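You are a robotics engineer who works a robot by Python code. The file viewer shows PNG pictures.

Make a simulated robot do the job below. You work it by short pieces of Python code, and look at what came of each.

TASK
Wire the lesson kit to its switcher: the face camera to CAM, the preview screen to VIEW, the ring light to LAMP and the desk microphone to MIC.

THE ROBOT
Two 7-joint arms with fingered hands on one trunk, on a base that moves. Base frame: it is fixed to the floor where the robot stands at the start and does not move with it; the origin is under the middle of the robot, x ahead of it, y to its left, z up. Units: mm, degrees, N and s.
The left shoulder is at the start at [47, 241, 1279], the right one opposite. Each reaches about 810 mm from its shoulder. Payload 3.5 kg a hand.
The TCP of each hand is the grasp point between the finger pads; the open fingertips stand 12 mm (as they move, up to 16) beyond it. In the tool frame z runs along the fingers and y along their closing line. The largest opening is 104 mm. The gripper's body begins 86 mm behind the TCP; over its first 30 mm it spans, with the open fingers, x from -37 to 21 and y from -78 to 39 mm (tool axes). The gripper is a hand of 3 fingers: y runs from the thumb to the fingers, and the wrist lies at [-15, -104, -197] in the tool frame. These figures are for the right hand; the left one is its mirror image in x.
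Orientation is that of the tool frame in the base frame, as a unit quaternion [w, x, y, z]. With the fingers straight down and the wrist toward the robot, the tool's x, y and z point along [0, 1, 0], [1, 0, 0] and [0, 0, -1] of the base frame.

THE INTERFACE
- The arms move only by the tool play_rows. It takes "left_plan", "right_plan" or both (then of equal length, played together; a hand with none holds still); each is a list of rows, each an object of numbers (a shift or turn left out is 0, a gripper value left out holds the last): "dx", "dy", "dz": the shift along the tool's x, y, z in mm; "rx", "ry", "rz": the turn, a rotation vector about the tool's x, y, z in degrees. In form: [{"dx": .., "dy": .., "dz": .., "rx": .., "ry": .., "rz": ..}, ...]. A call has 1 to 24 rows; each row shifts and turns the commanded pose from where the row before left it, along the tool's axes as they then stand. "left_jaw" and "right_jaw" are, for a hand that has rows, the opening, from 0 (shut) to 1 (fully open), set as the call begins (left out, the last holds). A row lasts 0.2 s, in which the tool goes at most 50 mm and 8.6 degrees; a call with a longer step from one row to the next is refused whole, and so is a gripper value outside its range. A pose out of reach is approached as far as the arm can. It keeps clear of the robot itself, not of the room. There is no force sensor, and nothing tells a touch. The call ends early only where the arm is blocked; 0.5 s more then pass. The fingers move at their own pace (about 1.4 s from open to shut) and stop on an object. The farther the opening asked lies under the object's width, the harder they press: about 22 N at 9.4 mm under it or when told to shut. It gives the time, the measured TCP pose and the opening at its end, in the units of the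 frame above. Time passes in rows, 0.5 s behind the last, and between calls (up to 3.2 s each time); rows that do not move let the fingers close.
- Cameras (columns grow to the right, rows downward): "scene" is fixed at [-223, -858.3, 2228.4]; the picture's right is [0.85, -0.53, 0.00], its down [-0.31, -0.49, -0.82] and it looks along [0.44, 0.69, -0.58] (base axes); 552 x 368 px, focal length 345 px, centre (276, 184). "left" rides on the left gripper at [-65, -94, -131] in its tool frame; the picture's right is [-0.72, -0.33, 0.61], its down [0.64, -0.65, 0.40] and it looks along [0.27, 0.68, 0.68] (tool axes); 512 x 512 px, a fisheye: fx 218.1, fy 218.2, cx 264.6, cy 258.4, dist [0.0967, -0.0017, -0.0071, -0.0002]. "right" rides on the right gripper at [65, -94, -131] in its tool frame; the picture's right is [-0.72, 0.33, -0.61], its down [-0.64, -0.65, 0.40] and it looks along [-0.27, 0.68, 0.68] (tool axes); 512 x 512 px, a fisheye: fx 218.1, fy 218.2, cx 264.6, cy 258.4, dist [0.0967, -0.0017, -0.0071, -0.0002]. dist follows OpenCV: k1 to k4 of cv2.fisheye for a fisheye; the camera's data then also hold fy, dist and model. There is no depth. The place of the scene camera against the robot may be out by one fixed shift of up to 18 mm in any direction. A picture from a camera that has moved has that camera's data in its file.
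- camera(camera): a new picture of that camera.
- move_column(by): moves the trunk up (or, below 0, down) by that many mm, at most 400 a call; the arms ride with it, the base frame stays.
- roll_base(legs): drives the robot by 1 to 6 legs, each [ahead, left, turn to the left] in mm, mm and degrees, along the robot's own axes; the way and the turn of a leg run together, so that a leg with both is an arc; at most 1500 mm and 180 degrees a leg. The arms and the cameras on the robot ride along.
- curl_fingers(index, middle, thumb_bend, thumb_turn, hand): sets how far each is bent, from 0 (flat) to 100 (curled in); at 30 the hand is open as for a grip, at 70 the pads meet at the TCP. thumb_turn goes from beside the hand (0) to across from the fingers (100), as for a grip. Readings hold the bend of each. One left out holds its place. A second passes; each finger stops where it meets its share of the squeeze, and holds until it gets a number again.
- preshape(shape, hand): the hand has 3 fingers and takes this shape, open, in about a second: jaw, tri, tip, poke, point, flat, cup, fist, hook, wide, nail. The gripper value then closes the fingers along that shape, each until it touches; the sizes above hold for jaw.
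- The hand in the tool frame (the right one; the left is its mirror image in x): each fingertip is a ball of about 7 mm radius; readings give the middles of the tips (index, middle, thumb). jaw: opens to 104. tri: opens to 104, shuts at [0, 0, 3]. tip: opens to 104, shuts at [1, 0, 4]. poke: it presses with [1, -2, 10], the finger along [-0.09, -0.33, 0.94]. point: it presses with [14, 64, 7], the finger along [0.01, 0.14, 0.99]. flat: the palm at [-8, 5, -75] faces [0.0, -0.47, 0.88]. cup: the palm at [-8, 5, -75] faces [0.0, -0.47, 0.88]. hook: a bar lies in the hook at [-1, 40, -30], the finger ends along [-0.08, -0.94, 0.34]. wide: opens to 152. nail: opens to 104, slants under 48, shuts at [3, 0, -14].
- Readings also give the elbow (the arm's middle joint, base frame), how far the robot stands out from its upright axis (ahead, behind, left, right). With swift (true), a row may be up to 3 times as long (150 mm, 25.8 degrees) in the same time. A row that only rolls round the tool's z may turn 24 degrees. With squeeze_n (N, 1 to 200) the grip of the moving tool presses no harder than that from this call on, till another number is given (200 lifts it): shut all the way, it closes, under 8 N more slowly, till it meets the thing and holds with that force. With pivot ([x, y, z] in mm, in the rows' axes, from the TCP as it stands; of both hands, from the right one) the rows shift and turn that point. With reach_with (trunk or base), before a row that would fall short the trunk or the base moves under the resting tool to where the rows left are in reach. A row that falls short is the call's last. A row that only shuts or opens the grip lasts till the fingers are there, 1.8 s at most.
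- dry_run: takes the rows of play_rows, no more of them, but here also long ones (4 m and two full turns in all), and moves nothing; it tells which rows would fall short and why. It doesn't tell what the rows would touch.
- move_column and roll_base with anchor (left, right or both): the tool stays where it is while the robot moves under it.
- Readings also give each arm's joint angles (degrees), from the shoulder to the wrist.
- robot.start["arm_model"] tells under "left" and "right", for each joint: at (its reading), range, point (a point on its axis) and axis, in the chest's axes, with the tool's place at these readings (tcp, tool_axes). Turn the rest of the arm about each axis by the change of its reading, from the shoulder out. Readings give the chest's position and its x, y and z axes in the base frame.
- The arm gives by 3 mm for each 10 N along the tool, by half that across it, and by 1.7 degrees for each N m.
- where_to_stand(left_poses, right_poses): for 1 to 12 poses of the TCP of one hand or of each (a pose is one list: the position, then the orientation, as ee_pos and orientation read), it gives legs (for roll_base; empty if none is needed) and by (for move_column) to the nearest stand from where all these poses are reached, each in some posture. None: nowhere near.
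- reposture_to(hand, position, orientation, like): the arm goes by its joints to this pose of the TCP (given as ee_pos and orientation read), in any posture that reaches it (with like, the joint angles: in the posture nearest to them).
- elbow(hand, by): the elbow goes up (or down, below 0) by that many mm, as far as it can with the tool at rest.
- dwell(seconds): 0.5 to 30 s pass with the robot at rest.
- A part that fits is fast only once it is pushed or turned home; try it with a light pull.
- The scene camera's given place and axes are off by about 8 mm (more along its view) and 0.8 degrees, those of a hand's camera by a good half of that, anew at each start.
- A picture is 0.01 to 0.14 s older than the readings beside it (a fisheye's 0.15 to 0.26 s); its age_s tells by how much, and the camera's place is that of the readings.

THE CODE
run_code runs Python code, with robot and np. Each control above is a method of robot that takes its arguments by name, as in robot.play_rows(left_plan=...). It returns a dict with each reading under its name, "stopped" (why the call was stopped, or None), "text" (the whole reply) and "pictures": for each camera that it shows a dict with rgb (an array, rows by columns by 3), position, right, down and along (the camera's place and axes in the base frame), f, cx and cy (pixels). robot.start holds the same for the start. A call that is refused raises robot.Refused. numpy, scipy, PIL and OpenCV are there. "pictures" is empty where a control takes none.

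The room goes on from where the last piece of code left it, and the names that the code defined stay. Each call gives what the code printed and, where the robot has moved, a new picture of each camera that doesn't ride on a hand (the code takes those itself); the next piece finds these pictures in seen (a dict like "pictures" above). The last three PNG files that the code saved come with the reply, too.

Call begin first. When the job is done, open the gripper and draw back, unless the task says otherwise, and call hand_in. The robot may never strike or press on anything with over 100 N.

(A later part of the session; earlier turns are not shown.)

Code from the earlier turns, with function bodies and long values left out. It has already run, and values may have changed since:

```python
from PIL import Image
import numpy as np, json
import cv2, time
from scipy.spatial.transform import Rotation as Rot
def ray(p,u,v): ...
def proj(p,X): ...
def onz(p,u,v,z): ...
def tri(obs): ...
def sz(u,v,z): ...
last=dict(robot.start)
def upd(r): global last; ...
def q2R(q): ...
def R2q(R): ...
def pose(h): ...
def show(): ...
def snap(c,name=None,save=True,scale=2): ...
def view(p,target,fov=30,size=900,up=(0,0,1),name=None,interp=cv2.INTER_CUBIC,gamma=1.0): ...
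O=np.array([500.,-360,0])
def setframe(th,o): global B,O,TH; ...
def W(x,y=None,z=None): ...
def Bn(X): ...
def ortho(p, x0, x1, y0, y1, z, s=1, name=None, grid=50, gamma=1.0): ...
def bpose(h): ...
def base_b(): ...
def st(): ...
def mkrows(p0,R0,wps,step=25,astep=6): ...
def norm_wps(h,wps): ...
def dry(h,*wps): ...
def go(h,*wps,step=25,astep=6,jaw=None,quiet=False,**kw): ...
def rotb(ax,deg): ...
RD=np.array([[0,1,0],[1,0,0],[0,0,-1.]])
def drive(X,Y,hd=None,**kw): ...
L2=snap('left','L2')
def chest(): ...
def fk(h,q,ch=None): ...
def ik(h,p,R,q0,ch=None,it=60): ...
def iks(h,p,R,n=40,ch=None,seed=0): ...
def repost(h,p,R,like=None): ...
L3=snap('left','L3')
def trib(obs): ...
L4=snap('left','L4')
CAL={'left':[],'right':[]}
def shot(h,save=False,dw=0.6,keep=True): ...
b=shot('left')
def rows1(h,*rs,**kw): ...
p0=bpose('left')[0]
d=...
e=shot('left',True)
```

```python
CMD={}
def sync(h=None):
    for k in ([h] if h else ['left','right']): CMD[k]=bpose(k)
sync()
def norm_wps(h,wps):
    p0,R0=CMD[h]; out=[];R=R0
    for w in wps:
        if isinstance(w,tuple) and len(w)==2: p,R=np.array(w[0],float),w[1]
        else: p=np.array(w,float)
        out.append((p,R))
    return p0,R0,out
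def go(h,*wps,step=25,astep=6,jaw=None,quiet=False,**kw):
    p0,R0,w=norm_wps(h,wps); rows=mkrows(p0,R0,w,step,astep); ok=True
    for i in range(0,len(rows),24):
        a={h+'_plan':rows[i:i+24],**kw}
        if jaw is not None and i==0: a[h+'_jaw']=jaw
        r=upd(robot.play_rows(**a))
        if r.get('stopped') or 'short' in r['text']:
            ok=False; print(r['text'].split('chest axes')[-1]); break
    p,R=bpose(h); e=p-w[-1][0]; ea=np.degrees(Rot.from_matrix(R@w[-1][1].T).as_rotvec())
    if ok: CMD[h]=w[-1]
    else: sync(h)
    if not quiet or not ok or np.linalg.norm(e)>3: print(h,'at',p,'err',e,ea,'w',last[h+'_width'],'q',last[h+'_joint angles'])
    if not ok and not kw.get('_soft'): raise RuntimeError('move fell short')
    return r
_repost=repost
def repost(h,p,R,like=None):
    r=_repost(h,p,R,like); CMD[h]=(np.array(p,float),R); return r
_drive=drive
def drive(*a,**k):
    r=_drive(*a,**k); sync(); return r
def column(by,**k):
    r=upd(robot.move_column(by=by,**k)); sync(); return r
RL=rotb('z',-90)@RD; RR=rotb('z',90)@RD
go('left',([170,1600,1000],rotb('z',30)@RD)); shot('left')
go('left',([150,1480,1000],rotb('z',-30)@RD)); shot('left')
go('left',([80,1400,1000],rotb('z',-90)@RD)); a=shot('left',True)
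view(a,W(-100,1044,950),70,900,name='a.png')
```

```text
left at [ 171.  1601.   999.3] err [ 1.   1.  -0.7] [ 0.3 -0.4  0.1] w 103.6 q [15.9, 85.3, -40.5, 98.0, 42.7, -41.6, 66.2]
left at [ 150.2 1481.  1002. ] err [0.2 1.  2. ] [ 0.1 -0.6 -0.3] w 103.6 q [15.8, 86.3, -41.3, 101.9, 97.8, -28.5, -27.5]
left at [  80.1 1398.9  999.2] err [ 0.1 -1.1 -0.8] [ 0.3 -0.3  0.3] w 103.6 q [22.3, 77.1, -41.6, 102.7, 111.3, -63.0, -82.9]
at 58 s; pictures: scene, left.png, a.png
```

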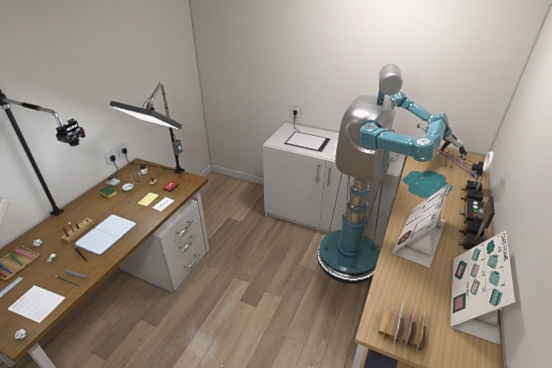

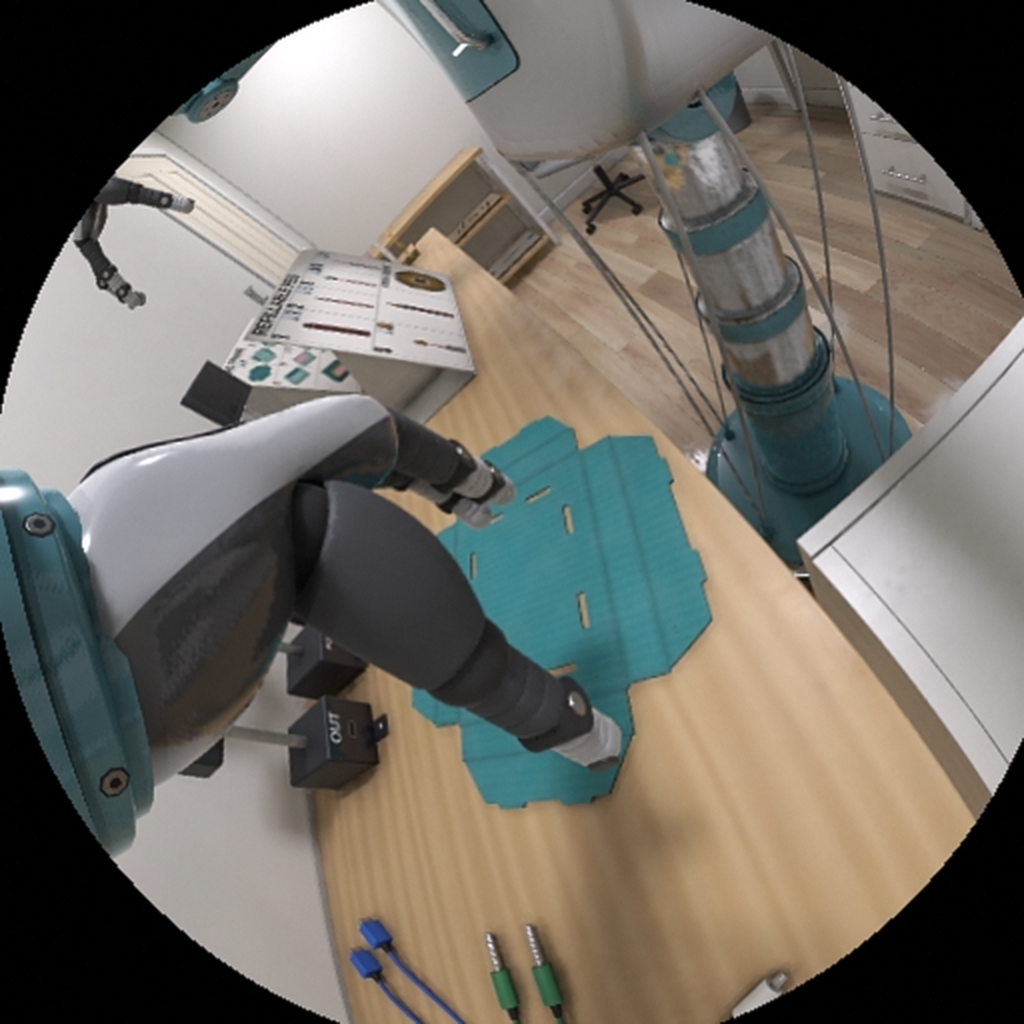

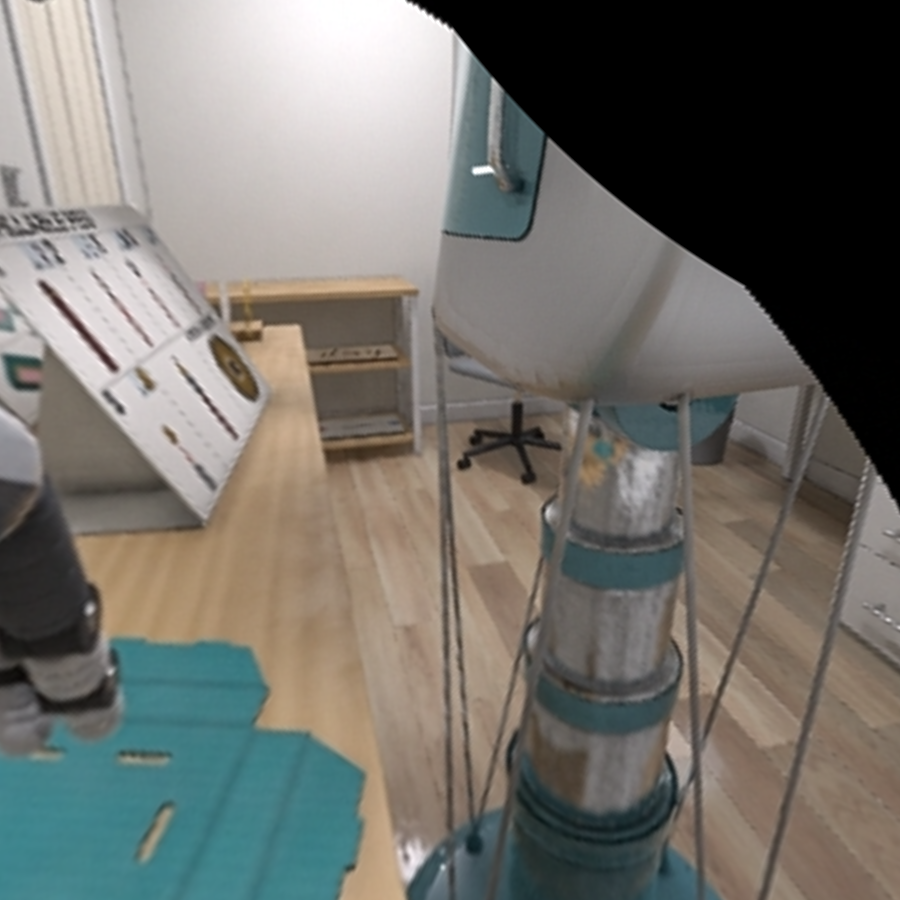

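```python
go('left',([120,1400,1020],RD))
drive(-186,1050)
st()
RV=rotb('y',-45)@RD
print(RV)
dry('left',([250,1300,990],RV),([300,1240,950],RV))
dry('left',([250,1300,990],RV),([250,1100,950],RV),([330,1020,950],RV))
```

```text
left at [ 120.  1400.1 1018.3] err [ 0.   0.1 -1.7] [ 0.3 -0.2  0.2] w 103.6 q [14.3, 85.0, -43.1, 130.4, 29.1, -49.4, 65.9]
base (array([-186.8, 1052. ]), np.float64(0.19999999999999574))
left [ 172.7 1405.8 1018.2] x [-0.003, 1.0, 0.005] y [1.0, 0.003, 0.006] z [0.006, 0.005, -1.0] w 103.6 
   q [14.3, 85.0, -43.1, 130.4, 29.1, -49.4, 65.9] elb [-128.7 1592.7 1323.5]
right [ 260.3  970.  1248.3] x [-0.001, 1.0, 0.0] y [1.0, 0.001, 0.0] z [0.0, 0.0, -1.0] w 104.1 
   q [101.8, 31.0, -84.0, 116.6, -114.6, 92.9, -96.2] elb [ 115.5  679.7 1407.4]
base (array([-186.8, 1052. ]), np.float64(0.19999999999999574)) chest [-176.4 1051.5 1360.9] t 63.2
[[ 0.   0.7  0.7]
 [ 1.   0.   0. ]
 [ 0.   0.7 -0.7]]
every row is in reach
left fingertips at the last pose, as now bent (base frame): [[1735.0, 1.0, 989.0], [1750.0, 9.0, 989.0], [1695.0, 74.0, 907.0]]
every row is in reach
left fingertips at the last pose, as now bent (base frame): [[1566.0, -143.0, 989.0], [1581.0, -135.0, 989.0], [1526.0, -70.0, 907.0]]
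at 63 s; pictures: scene
```

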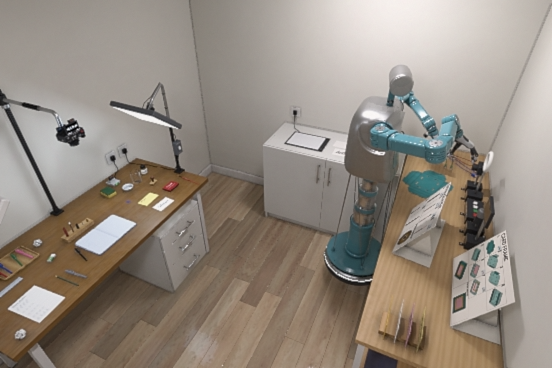

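```python
go('left',([250,1370,980],RV),jaw=0.15); shot('left')
go('left',([325,1370,935],RV)); v1=shot('left')
go('left',([325,1260,935],RV)); v2=shot('left')
go('left',([330,1150,935],RV)); v3=shot('left',True)
view(v1,W(392,1305,890),25,900,name='a.png',gamma=0.6)
view(v3,W(392,1050,890),60,(1500,700),name='b.png',gamma=0.6)
```

```text
left at [ 250.2 1370.7  981.4] err [0.2 0.7 1.4] [0.2 0.2 0.3] w 18.2 q [-5.8, 57.1, -38.8, 110.5, -66.1, -43.1, 115.9]
left at [ 325.3 1370.4  934.8] err [ 0.3  0.4 -0.2] [0.3 0.2 0.2] w 15.6 q [8.1, 44.4, -41.7, 88.4, -73.6, -32.7, 122.1]
left at [ 324.2 1257.9  935.9] err [-0.8 -2.1  0.9] [0.2 0.1 0.4] w 15.6 q [10.5, 31.6, -46.6, 91.2, -66.3, -40.5, 103.3]
left at [ 330.6 1150.6  936.6] err [0.6 0.6 1.6] [0.3 0.2 0.3] w 15.6 q [14.4, 16.0, -51.2, 84.8, -67.6, -46.5, 94.8]
at 72 s; pictures: scene, left.png, a.png, b.png
```

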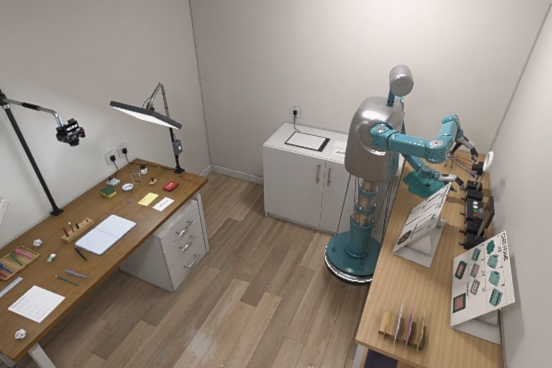

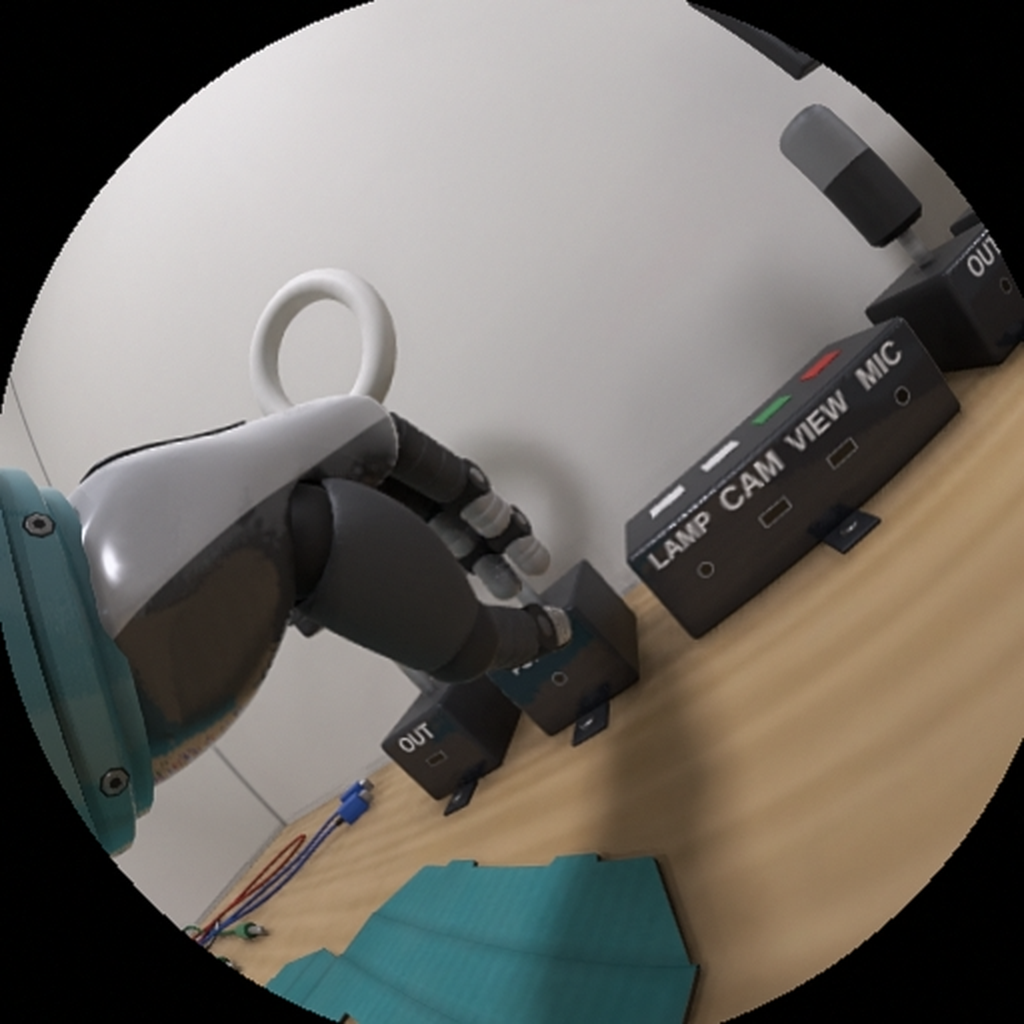

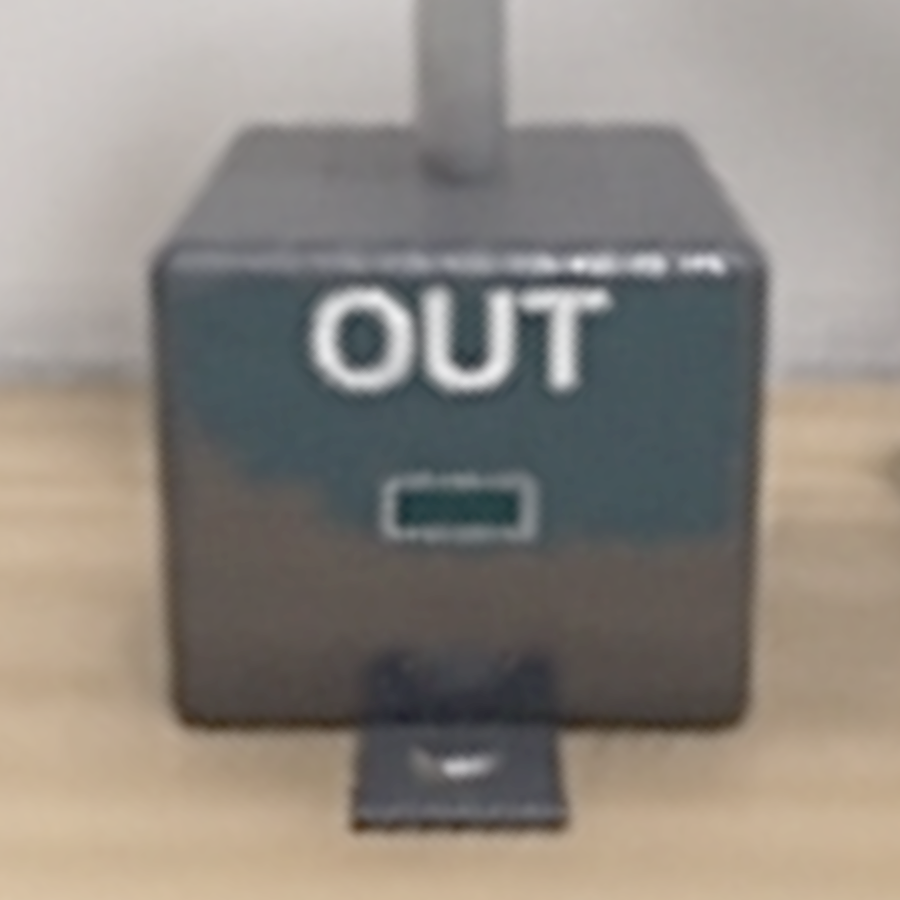

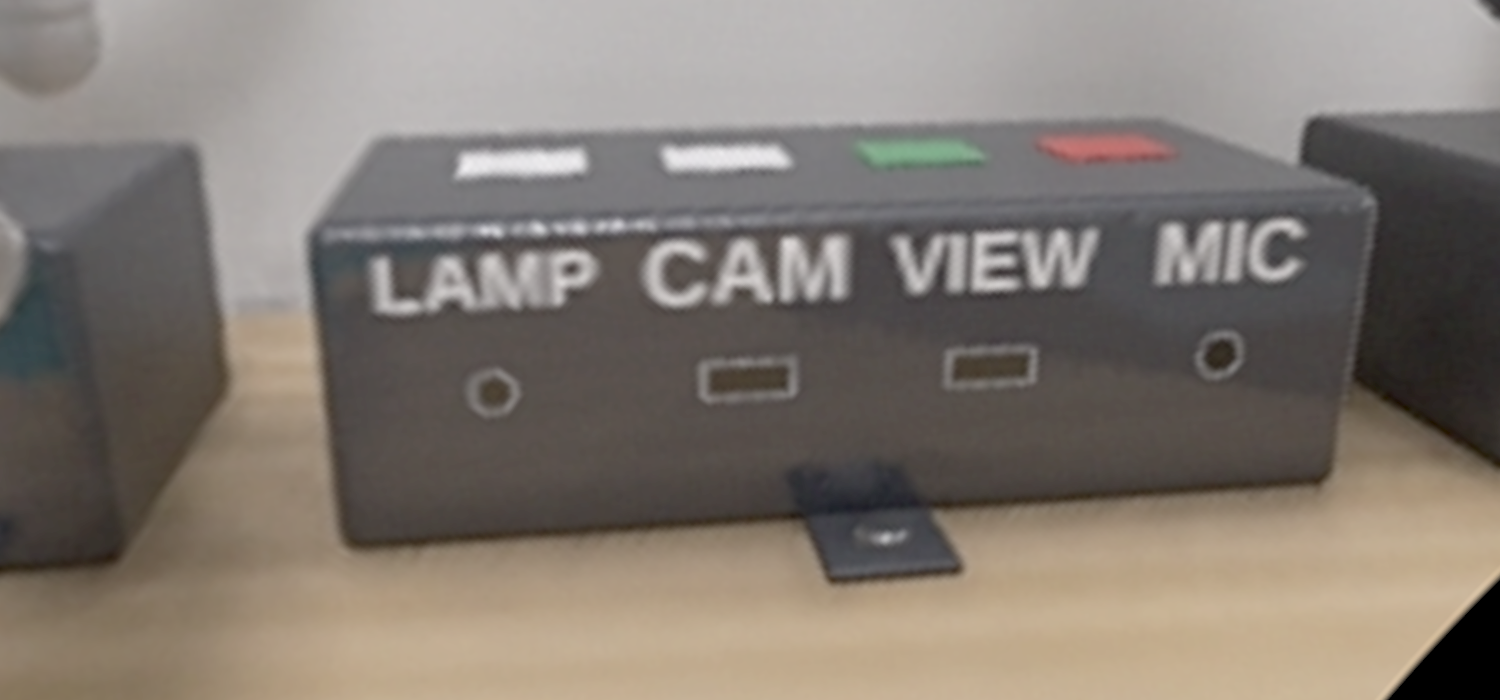

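```python
n0=len(CAL['left'])-4
poses=[([330,1120,945],rotb('z',-25)@rotb('y',-40)@RD),
([330,1130,920],rotb('z',-30)@rotb('y',-10)@RD),
([320,1110,930],rotb('y',-15)@RL),
([300,1200,930],rotb('y',-25)@RL),
([250,1280,940],rotb('y',-10)@RL),
([280,1250,950],rotb('z',-45)@RD),
([300,1200,930],RD),
([260,1180,1000],rotb('z',25)@rotb('y',-20)@RD),
([200,1250,960],rotb('x',25)@rotb('y',-20)@RD),
([200,1250,1000],rotb('x',-25)@rotb('y',-20)@RD),
]
ims=[]
for p,R in poses:
    go('left',(p,R)); q=shot('left'); ims.append(q['rgb'])
def sheet(ims,cols,name='a.png'):
    ims=[np.asarray(i) for i in ims]
    while len(ims)%cols: ims.append(np.zeros_like(ims[0]))
    Image.fromarray(np.vstack([np.hstack(ims[i:i+cols]) for i in range(0,len(ims),cols)])).save(name)
sheet(ims,4)
```

```text
left at [ 331.8 1119.9  944.2] err [ 1.8 -0.1 -0.8] [-0.   0.1 -0.1] w 15.6 q [23.8, 27.6, -58.0, 88.3, -49.6, -23.2, 88.1]
left at [ 331.4 1132.9  919.6] err [ 1.4  2.9 -0.4] [ 0.2  0.  -0.1] w 15.6 q [58.0, 30.7, -91.6, 85.1, 20.0, -33.9, 57.3]
left at [ 321.6 1111.1  930.6] err [1.6 1.1 0.6] [0.2 0.2 0.1] w 15.6 q [92.7, 9.7, -147.8, 71.2, 26.2, 15.1, 48.8]
left at [ 302.2 1202.   930.8] err [2.2 2.  0.8] [ 0.  -0.1  0.1] w 15.6 q [88.1, 34.0, -135.1, 87.7, 16.1, 3.2, 30.3]
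left at [ 251.8 1283.2  939.9] err [ 1.8  3.2 -0.1] [0.  0.2 0.1] w 15.6 q [95.6, 40.8, -145.5, 87.1, -4.1, 22.1, 57.1]
left at [ 280.6 1252.5  952.6] err [0.6 2.5 2.6] [ 0.2  0.1 -0. ] w 15.6 q [99.8, 36.1, -147.1, 95.9, 11.1, -6.2, 89.4]
left at [ 300.6 1200.2  931.2] err [0.6 0.2 1.2] [0.1 0.2 0.2] w 15.6 q [79.0, 31.5, -117.6, 97.1, 27.9, -55.5, 98.8]
left at [ 262.3 1182.4 1000.9] err [2.3 2.4 0.9] [ 0.  -0.1  0.1] w 15.6 q [73.7, 22.5, -113.0, 111.7, 14.7, -104.0, 125.4]
left at [ 201.  1250.7  960.9] err [1.  0.7 0.9] [ 0.   0.1 -0.1] w 15.6 q [73.9, 30.5, -131.1, 122.0, -1.8, -101.3, 104.3]
left at [ 200.1 1251.  1001.5] err [0.1 1.  1.5] [ 0.2  0.3 -0. ] w 15.6 q [68.4, 64.7, -120.0, 130.1, -27.5, -56.1, 135.2]
at 95 s; pictures: scene
```

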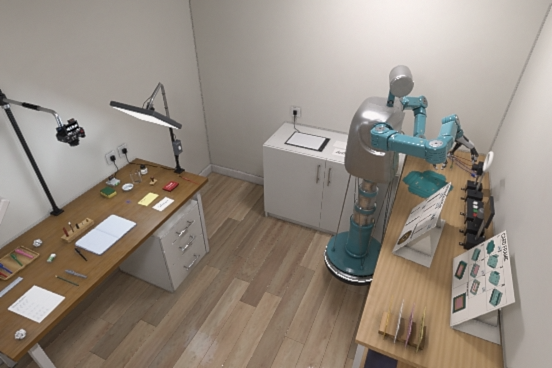

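View /workdir/runs/start0/a.png

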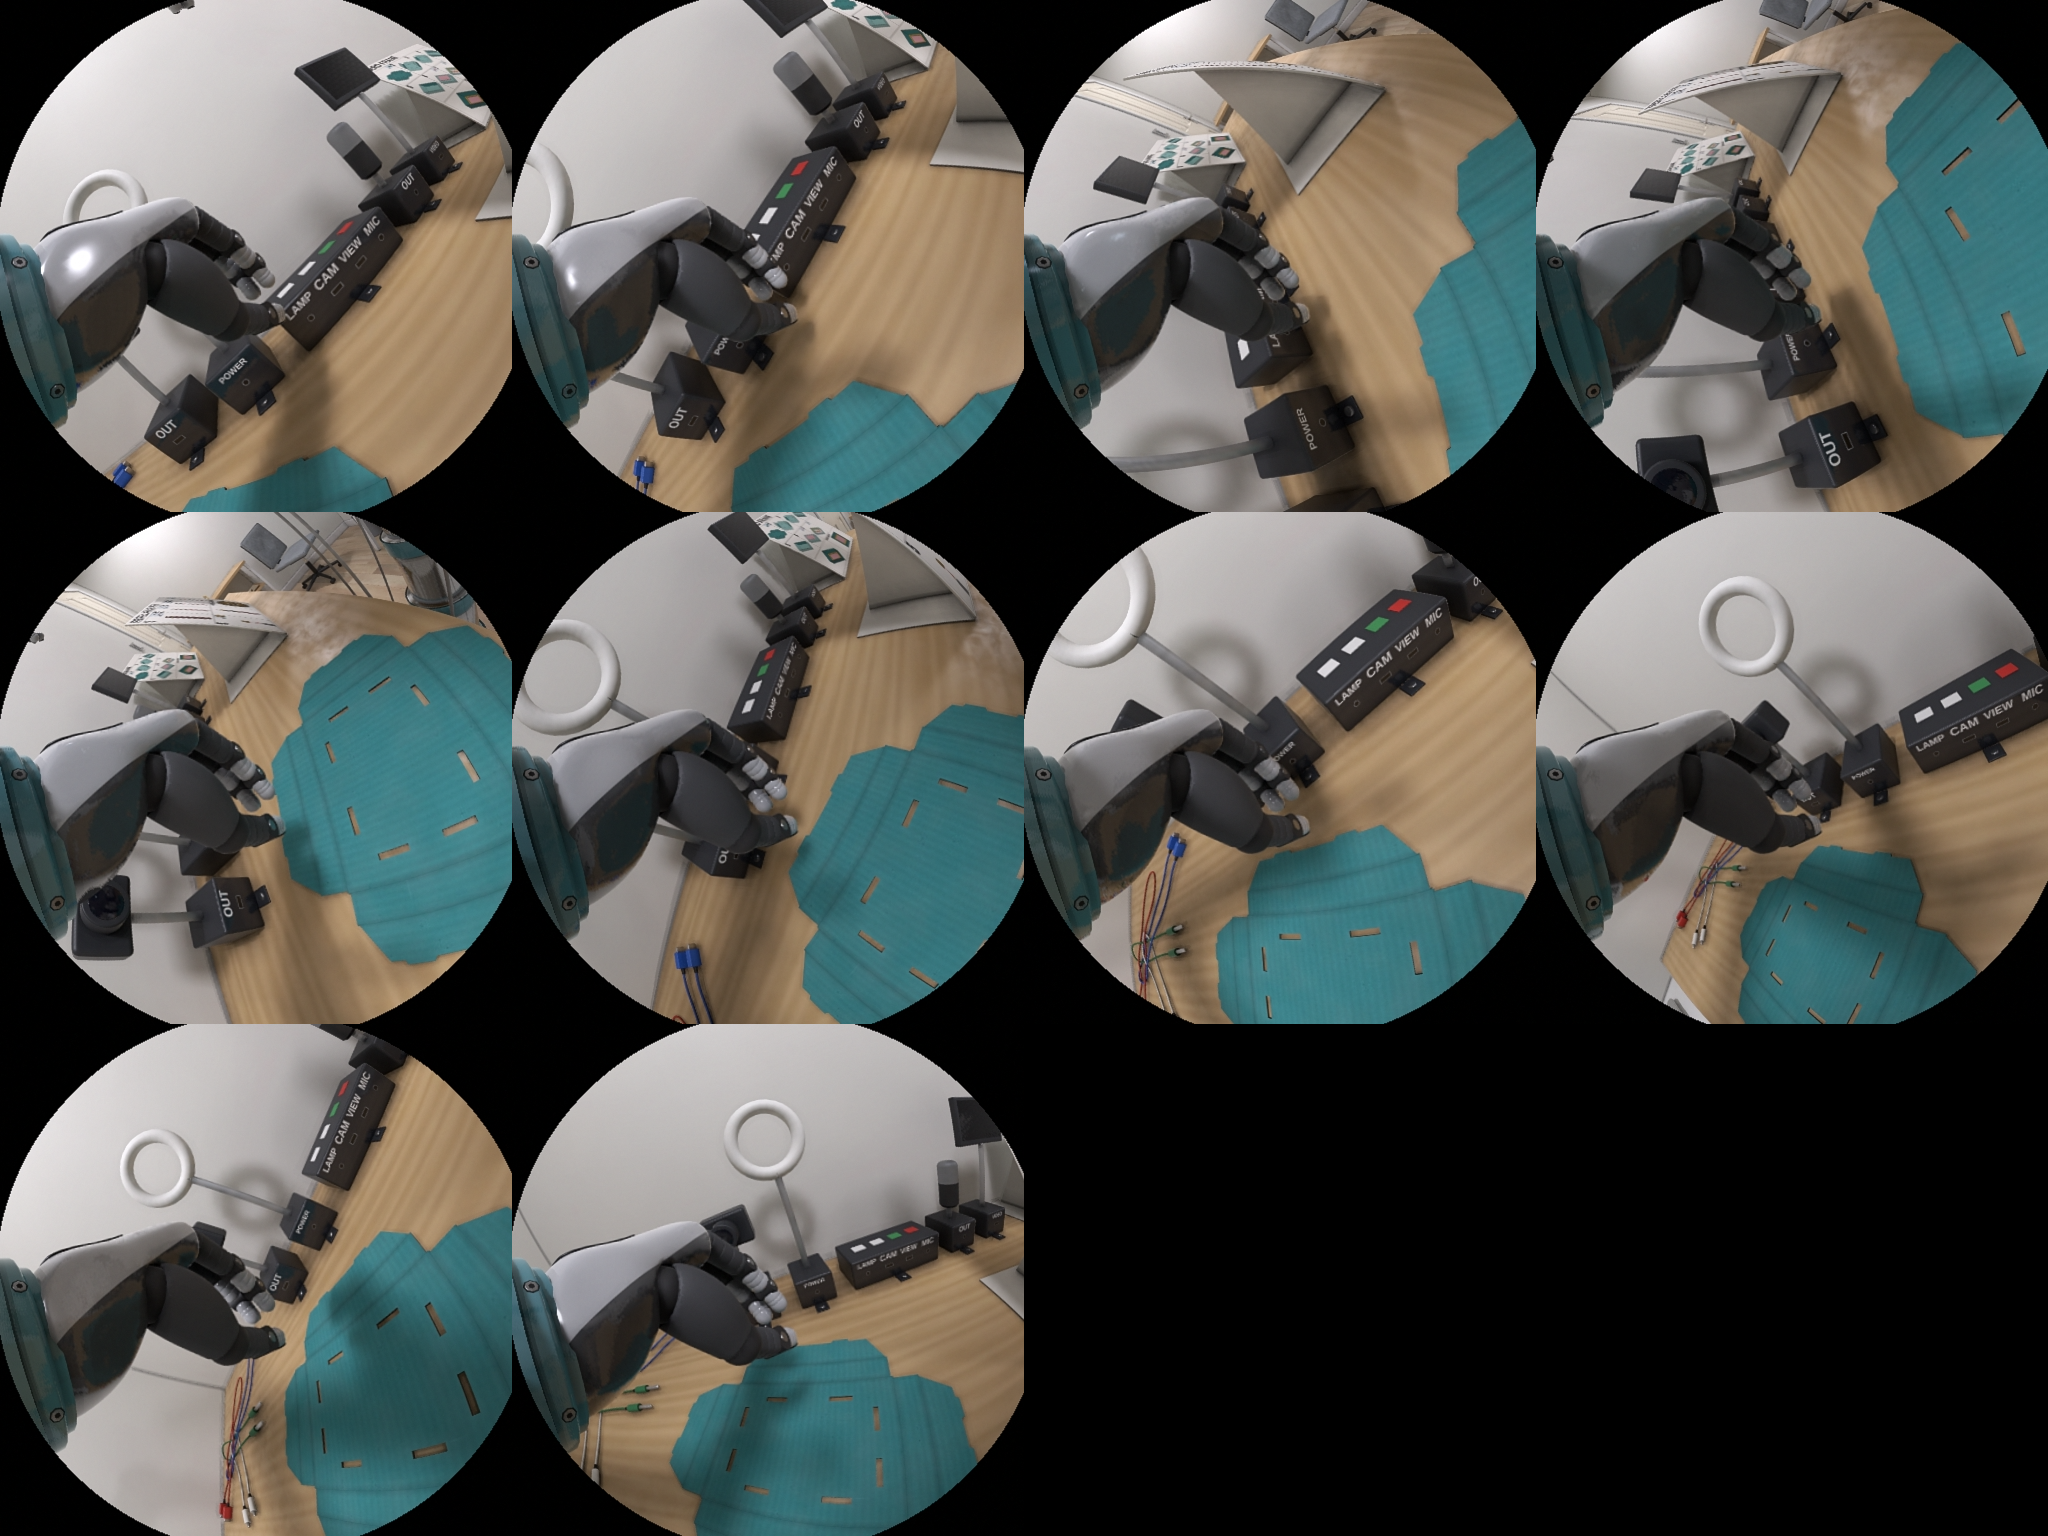

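```python
C=CAL['left']; print(len(C),n0)
V=C[-10:]
print('red',trib([(V[0],340,233),(V[1],799-512,168),(V[6],1399-1024,605-512),(V[7],2006-1536,669-512),(v3,410,182)]))
print('lamp',trib([(V[0],311,318),(V[6],1356-1024,704-512),(V[7],1924-1536,754-512),(v3,353,285)]))
print('mic',trib([(V[0],381,237),(V[1],839-512,178),(V[6],1437-1024,631-512),(v3,451,198)]))
def plane_img(p,c,a,b,w,h,s=3,gray=False):
    # picture centred at bench point c, right=a, up=b
    xs=(np.arange(int(w*s))-(int(w*s)-1)/2)/s; ys=(np.arange(int(h*s))-(int(h*s)-1)/2)/s
    XX,YY=np.meshgrid(xs,ys); P=np.array(c,float)+XX[...,None]*np.array(a,float)-YY[...,None]*np.array(b,float)
    m=proj(p,P@B.T+O).astype(np.float32)
    src=p['rgb']
    if gray:
        if 'g' not in p: p['g']=cv2.cvtColor(p['rgb'],cv2.COLOR_RGB2GRAY).astype(np.float32)
        src=p['g']
    return cv2.remap(src,m[...,0],m[...,1],cv2.INTER_CUBIC)
sheet([plane_img(q,[200,1280,865],[0,-1,0],[1,0,0],400,400,1.2) for q in [V[4],V[5],V[6],V[7],V[8],V[9]]],3)
```

```text
22 8
red (array([446.7, 963.9, 913.8]), [9.6, 2.6, 2.4, 1.5, 3.4])
lamp (array([ 393.5, 1099.6,  885. ]), [4.2, 4.3, 10.5, 4.1])
mic (array([401.1, 953.7, 879.3]), [1.3, 0.2, 0.5, 1.0])
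at 95 s; pictures: a.png
```

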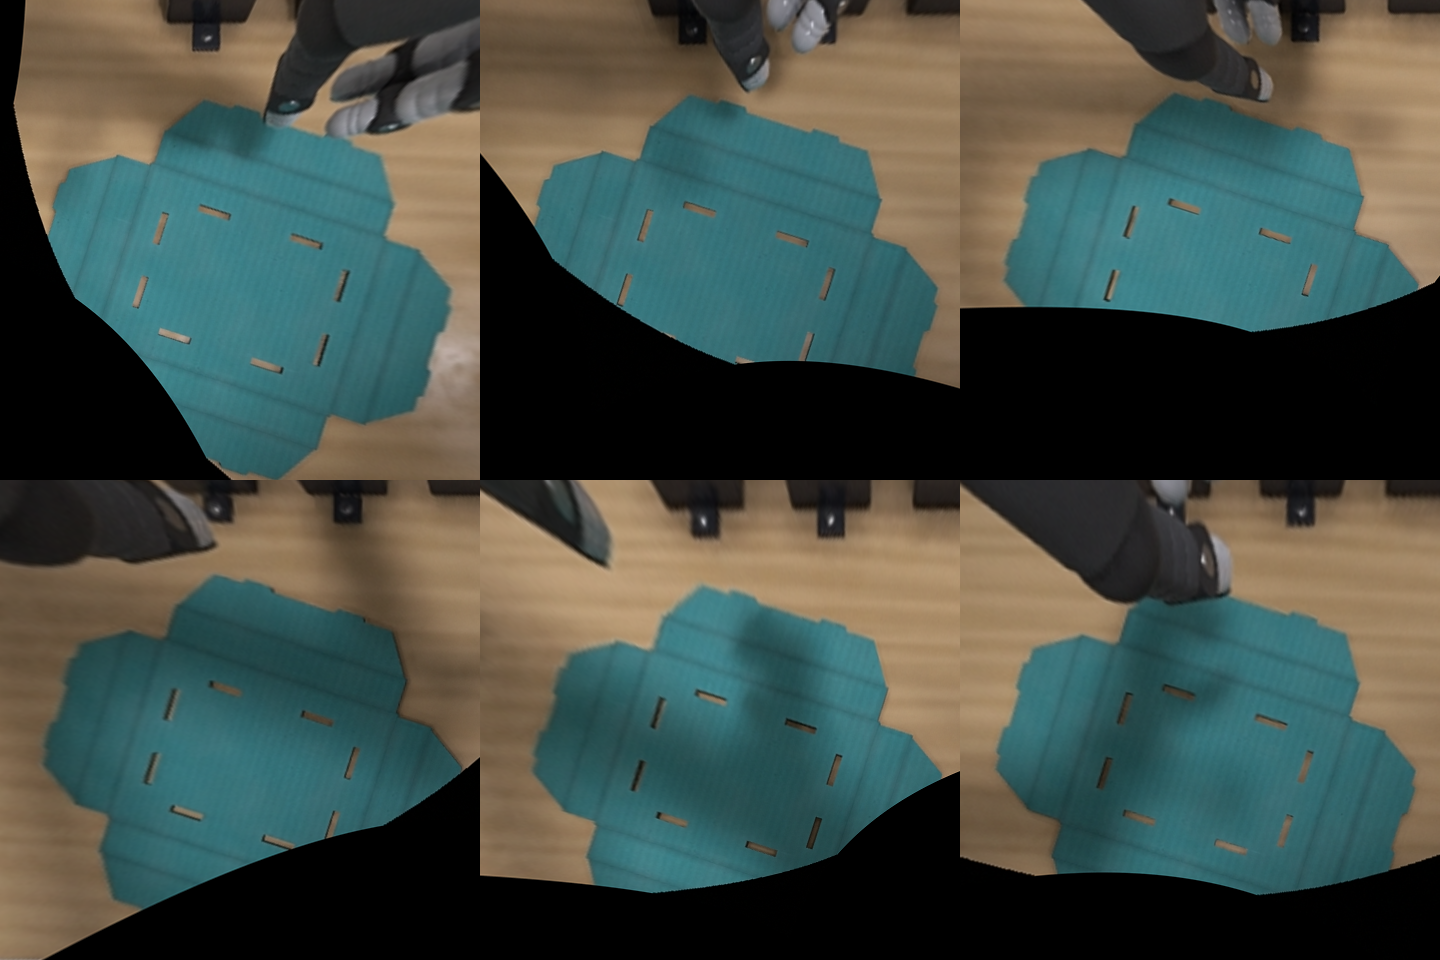

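```python
def gam(im,g=0.6): return (255*(im/255.)**g).astype(np.uint8)
sheet([gam(plane_img(q,[399,1100,885],[0,-1,0],[0,0,1],560,80,2.6)) for q in [v1,v2,v3,V[0],V[1],V[6],V[9]]],1)
```

```text
at 95 s; pictures: a.png
```

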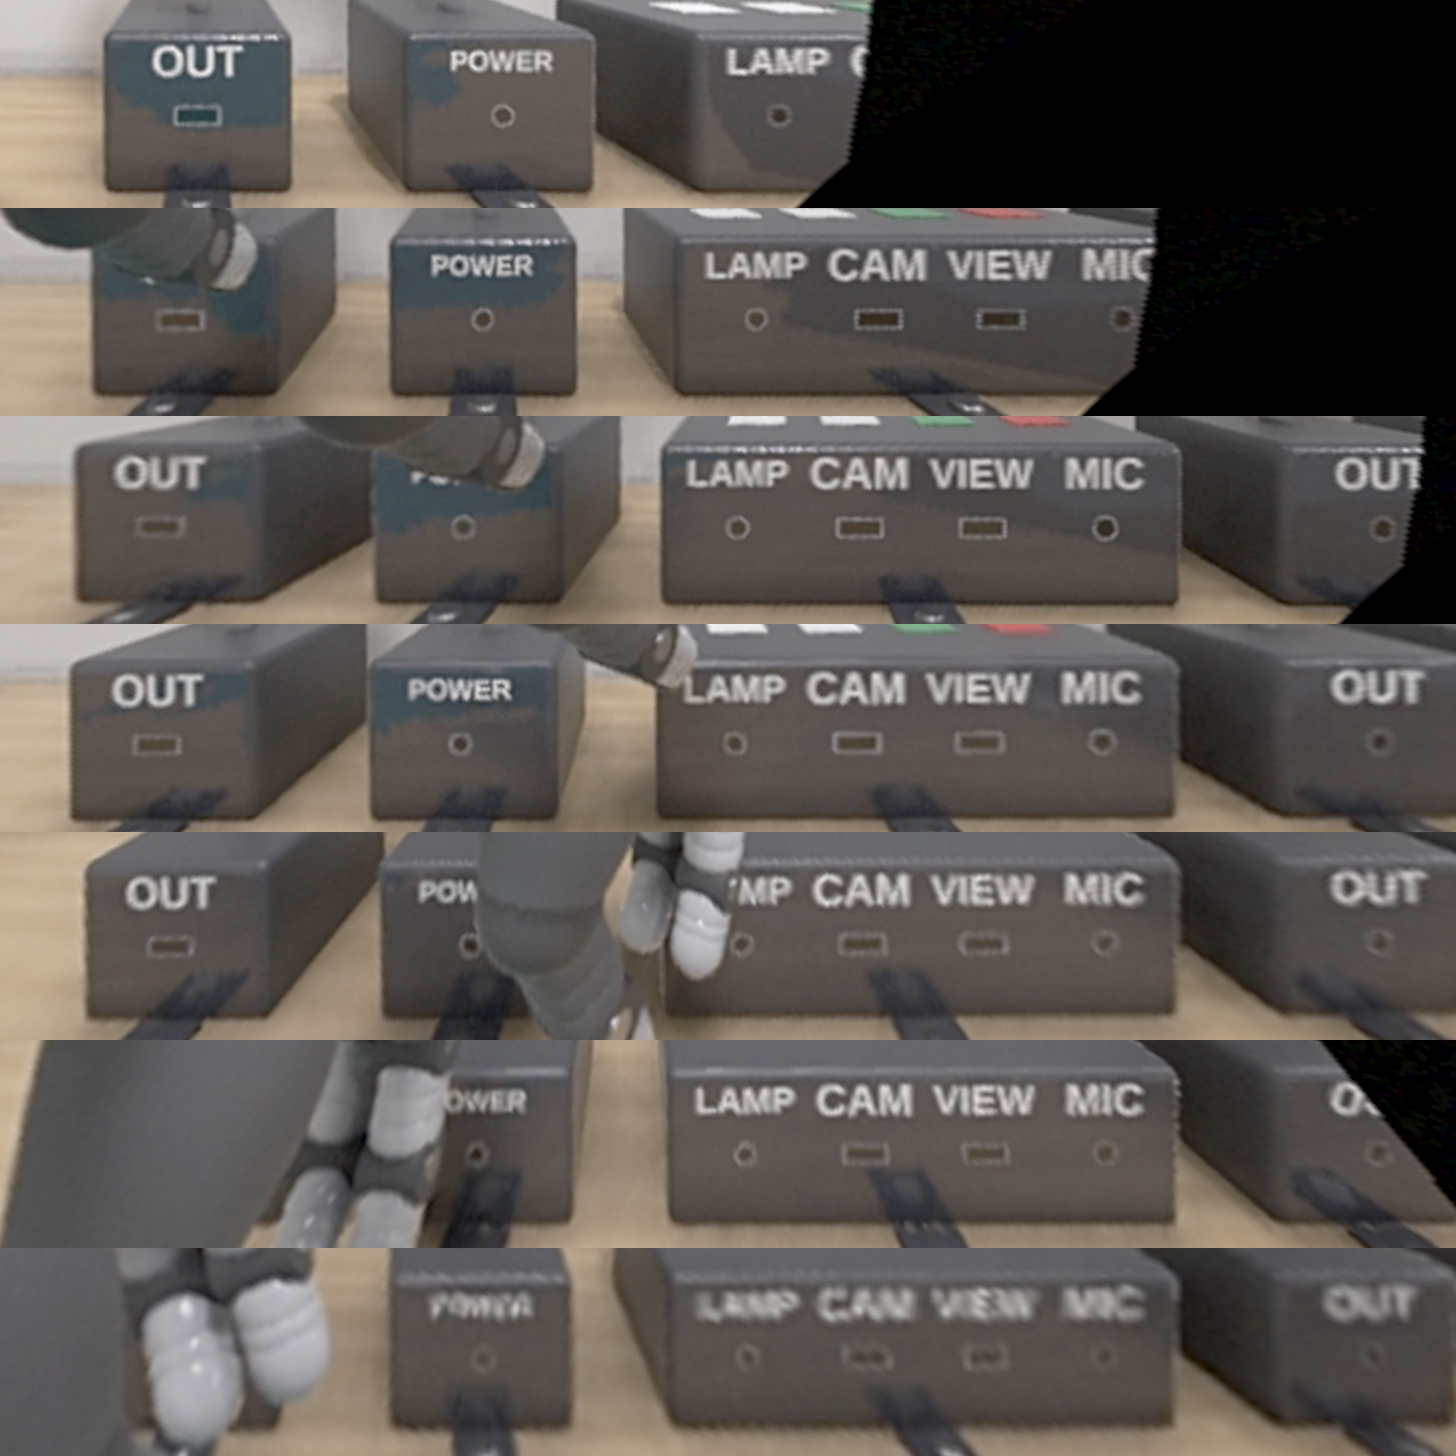

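```python
from scipy.optimize import least_squares
MOUNT={'left':np.zeros(9),'right':np.zeros(9)}   # dt(3, tool), drot(3, tool, deg), df, dcx, dcy
def cal(p,h=None,m=None):
    # returns the picture with the corrected camera data
    if 'raw' not in p: p['raw']={k:np.array(p[k],float) for k in ['position','right','down','along','f','fy','cx','cy']}
    h=h or p['hand']; p['hand']=h
    m=MOUNT[h] if m is None else m
    r=p['raw'];R=p['R']; D=R@Rot.from_rotvec(np.radians(m[3:6])).as_matrix()@R.T
    p['position']=r['position']+R@m[:3]
    for k in ['right','down','along']: p[k]=D@r[k]
    p['f']=r['f']*(1+m[6]/100);p['fy']=r['fy']*(1+m[6]/100);p['cx']=r['cx']+m[7];p['cy']=r['cy']+m[8]
    return p
for q in CAL['left']: cal(q,'left')
# check that camera data are consistent with the tool pose readings
for q in CAL['left'][-4:]:
    print(q['R'].T@(q['raw']['position']-q['tcp']), np.round(q['R'].T@q['raw']['along'],4).tolist())
def chan(p,kind):
    if kind not in p:
        a=p['rgb'].astype(np.float32)
        if kind=='teal': p[kind]=(a[...,1]+a[...,2]-2*a[...,0])/(a.sum(-1)+20)*100
        elif kind=='gray': p[kind]=a.mean(-1)
        elif kind=='max': p[kind]=a.max(-1)
    return p[kind]
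HM={}
mk=np.zeros((512,512),np.uint8); cv2.circle(mk,(264,258),275,1,-1); mk[:3]=0;mk[-3:]=0;mk[:,:3]=0;mk[:,-3:]=0
cv2.fillPoly(mk,[np.array([(0,225),(45,222),(180,190),(205,200),(250,232),(282,272),(295,312),(280,335),(230,345),(150,322),(85,395),(60,435),(0,440)])],0)
HM['left']=mk; HM['right']=np.roll(mk[:,::-1],0,1).copy()
AX={'top':([0,-1,0],[1,0,0],[0,0,1]),'front':([0,-1,0],[0,0,1],[-1,0,0])}
def patch(p,F,w,h,s=2):
    a,b,n=[np.array(v,float) for v in AX[F['pl']]]
    xs=(np.arange(int(w*s))-(int(w*s)-1)/2)/s; ys=(np.arange(int(h*s))-(int(h*s)-1)/2)/s
    XX,YY=np.meshgrid(xs,ys); P=F['X']+XX[...,None]*a-YY[...,None]*b
    m=proj(p,P@B.T+O).astype(np.float32)
    return cv2.remap(chan(p,F['ch']),m[...,0],m[...,1],cv2.INTER_CUBIC), cv2.remap(HM[p['hand']],m[...,0],m[...,1],cv2.INTER_NEAREST)
def match(p,F,rad=10,s=2):
    a,b,n=[np.array(v,float) for v in AX[F['pl']]]
    d=Bn(p['position'])-F['X']; cs=d@n/np.linalg.norm(d)
    if cs<0.3 or np.linalg.norm(d)>520: return None
    im,mk=patch(p,F,F['w']+2*rad,F['h']+2*rad,s)
    r=cv2.matchTemplate(im,F['T'],cv2.TM_CCOEFF_NORMED)
    _,sc,_,(x,y)=cv2.minMaxLoc(r)
    if x==0 or y==0 or x==r.shape[1]-1 or y==r.shape[0]-1: return None
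    if mk[y:y+F['T'].shape[0],x:x+F['T'].shape[1]].min()==0: return None
    sx=0.5*(r[y,x-1]-r[y,x+1])/(r[y,x-1]-2*r[y,x]+r[y,x+1]); sy=0.5*(r[y-1,x]-r[y+1,x])/(r[y-1,x]-2*r[y,x]+r[y+1,x])
    X=F['X']+a*((x+sx)/s-rad)-b*((y+sy)/s-rad)
    return proj(p,W(X)),sc
FE={}
def addf(name,ref,X,pl,ch,w,h):
    F=dict(X=np.array(X,float),pl=pl,ch=ch,w=w,h=h,ref=ref); F['uv']=proj(ref,W(F['X'])); FE[name]=F
def onplane(p,uv,axis,val):
    o,d=ray(p,*uv);o=Bn(o);d=d@B; return o+d*(val-o[axis])/d[axis]
def retemplate():
    for F in FE.values():
        ax=2 if F['pl']=='top' else 0
        X=F['X'].copy(); F['X']=onplane(F['ref'],F['uv'],ax,X[ax]); F['T']=patch(F['ref'],F,F['w'],F['h'])[0]; F['X']=X
def fp(ref,px,py,row): # from the front sheet
    return onplane(ref,proj(ref,W(399,1100-(px-727.5)/2.6,885-(py-208*row-103.5)/2.6)),0,388)
for n,ref,row,px,py,w,h in [('tOUTc',v1,0,197,62,40,16),('sCAMERA',v1,0,197,115,24,13),('tPOWER',v2,1,482,266,44,14),('sPOWER',v2,1,483,319,14,14),
   ('tLAMP',v3,2,737,474,42,15),('tCAM',v3,2,860,474,42,15),('tVIEW',v3,2,982,474,42,15),('tMIC',v3,2,1104,474,38,15),
   ('sLAMP',v3,2,738,528,14,14),('sCAM',v3,2,860,528,24,13),('sVIEW',v3,2,982,528,24,13),('sMIC',v3,2,1104,528,14,14),('tOUTm',V[0],3,1378,689,40,16),('sMICRO',V[0],3,1379,742,14,14)]:
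    addf(n,ref,fp(ref,px,py,row),'front','gray',w,h)
for i,(px,py) in enumerate([(214,212),(306,241),(342,286),(321,350),(266,366),(174,336),(140,292),(162,228),(386,238),(328,416),(154,163),(205,102),(381,157),(417,251),(364,422),(118,157)]):
    X=onplane(V[4],proj(V[4],W(200-(py-239.5)/1.2,1280-(px-239.5)/1.2,865)),2,858)
    addf('k%d'%i,V[4],X,'top','teal',34,34)
for n,(u,v) in dict(b1=(1328-1024,667-512),b2=(1353-1024,646-512),b3=(1377-1024,624-512),b4=(1399-1024,605-512)).items():
    addf(n,V[6],onplane(V[6],(u,v),2,916),'top','max',34,34)
retemplate()
def collect(pics,rad,thr=0.8):
    obs=[]
    for i,p in enumerate(pics):
        for n,F in FE.items():
            m=match(p,F,rad)
            if m and m[1]>thr: obs.append((i,n,m[0]))
    return obs
def ba(pics,obs,hands=('left',),intr=False,sp=0.4,sr=0.12):
    names=[n for n in FE if sum(o[1]==n for o in obs)>=2]; obs=[o for o in obs if o[1] in names]
    ix={n:i for i,n in enumerate(names)}; N=len(pics); nh=len(hands)
    by=[[o for o in obs if o[0]==i] for i in range(N)]
    I=[np.array([ix[o[1]] for o in b],int) for b in by]; U=[np.array([o[2] for o in b]).reshape(-1,2) for b in by]
    def res(x,parts=False):
        M=x[:9*nh].reshape(nh,9); E=x[9*nh:9*nh+6*N].reshape(N,6); P=x[9*nh+6*N:].reshape(-1,3)@B.T+O; out=[]
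        for i,p in enumerate(pics):
            m=M[hands.index(p['hand'])].copy()
            m[:3]+=E[i,:3]; m[3:6]+=E[i,3:]
            q=cal({k:p[k] for k in ['raw','R','hand','dist','model']},m=m)
            out.append((proj(q,P[I[i]])-U[i]).ravel()/0.25 if len(I[i]) else np.zeros(0))
        if parts: return out,M,E
        pr=np.r_[[5,5,5,.6,.6,.6],[1,2,2] if intr else [1e-3]*3]
        return np.concatenate(out+[(E/np.r_[[sp]*3,[sr]*3]).ravel(),(M/pr).ravel()])
    x0=np.r_[np.concatenate([MOUNT[h] for h in hands]),np.zeros(6*N),np.concatenate([FE[n]['X'] for n in names])]
    s=least_squares(res,x0,loss='soft_l1',f_scale=2,x_scale='jac',max_nfev=30)
    out,M,E=res(s.x,True)
    for k,h in enumerate(hands): MOUNT[h]=M[k].copy()
    for n,X in zip(names,s.x[9*nh+6*N:].reshape(-1,3)): FE[n]['X']=X.copy()
    for p in pics: cal(p)
    cov=np.linalg.pinv(s.jac.T@s.jac)
    print('obs',len(obs),'rms px',np.round(np.sqrt(np.mean(np.concatenate(out)**2))*0.25,2),'M',np.round(M,2).tolist(),'sd',np.round(np.sqrt(np.diag(cov))[:9*nh],2).tolist(),'E rms',np.round(E.std(0),2).tolist())
    return E
pics=CAL['left'][n0:]
t0=time.time()
for rad in [12,6,4]:
    obs=collect(pics,rad); E=ba(pics,obs); retemplate()
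print(time.time()-t0)
for n,F in FE.items(): print(n,F['X'],sum(o[1]==n for o in obs))
```

```text
[ -65.4  -92.5 -130.7] [0.268, 0.6841, 0.6783]
[ -64.6  -93.3 -131.7] [0.2672, 0.6831, 0.6796]
[ -65.1  -93.5 -131.1] [0.2686, 0.6819, 0.6803]
[ -65.   -93.3 -131. ] [0.2662, 0.6832, 0.6801]
obs 215 rms px 0.1 M [[0.91, 1.69, 8.11, 0.31, 0.24, -0.25, 0.0, 0.0, -0.0]] sd [0.32, 0.32, 0.51, 0.07, 0.07, 0.09, 0.0, 0.0, 0.0] E rms [0.28, 0.48, 0.5, 0.07, 0.08, 0.05]
obs 215 rms px 0.09 M [[0.84, 1.81, 8.08, 0.33, 0.26, -0.26, -0.0, 0.0, -0.0]] sd [0.32, 0.32, 0.51, 0.07, 0.07, 0.09, 0.0, 0.0, 0.0] E rms [0.26, 0.46, 0.49, 0.08, 0.08, 0.05]
obs 215 rms px 0.12 M [[0.86, 1.79, 8.12, 0.32, 0.26, -0.26, -0.0, 0.0, -0.0]] sd [0.32, 0.32, 0.51, 0.07, 0.07, 0.09, 0.0, 0.0, 0.0] E rms [0.27, 0.46, 0.49, 0.08, 0.07, 0.05]
24.78739881515503
tOUTc [ 390.6 1305.6  899.7] 7
sCAMERA [ 390.1 1305.6  880.7] 7
tPOWER [ 390.8 1196.3  900.1] 8
sPOWER [ 390.4 1196.   881. ] 6
tLAMP [ 390.9 1097.7  900.1] 9
tCAM [ 390.9 1053.6  900.3] 10
tVIEW [ 391.  1009.8  900.4] 8
tMIC [391.  966.3 900.6] 7
sLAMP [ 390.3 1097.4  881. ] 8
sCAM [ 390.6 1053.5  881. ] 8
sVIEW [ 390.6 1009.9  881.2] 7
sMIC [390.8 966.3 881.2] 6
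tOUTm [391.9 866.3 899.8] 2
sMICRO [390.6 867.4 881.4] 4
k0 [ 228.1 1298.3  852.8] 7
k1 [ 203.4 1220.   853.1] 7
k2 [ 165.  1189.5  853.1] 7
k3 [ 110.7 1207.3  853.2] 3
k4 [  96.6 1253.8  852.5] 3
k5 [ 121.9 1332.2  852.5] 4
k6 [ 159.4 1361.4  852.8] 4
k7 [ 214.3 1342.8  852.7] 7
k8 [ 206.2 1151.9  853.3] 9
k9 [  48.8 1200.1  858. ] 0
k10 [ 270.  1349.8  852.9] 10
k11 [ 322.4 1306.3  853.3] 9
k12 [ 275.3 1156.8  853.7] 10
k13 [ 195.3 1126.5  853.7] 9
k14 [  43.6 1169.   858. ] 0
k15 [ 275.1 1380.6  852.9] 10
b1 [ 435.2 1091.3  912.1] 4
b2 [ 432.9 1053.1  912. ] 5
b3 [ 434.5 1012.2  912.1] 5
b4 [435.2 972.6 912.2] 5
at 95 s; pictures: none, as the robot has not moved
```

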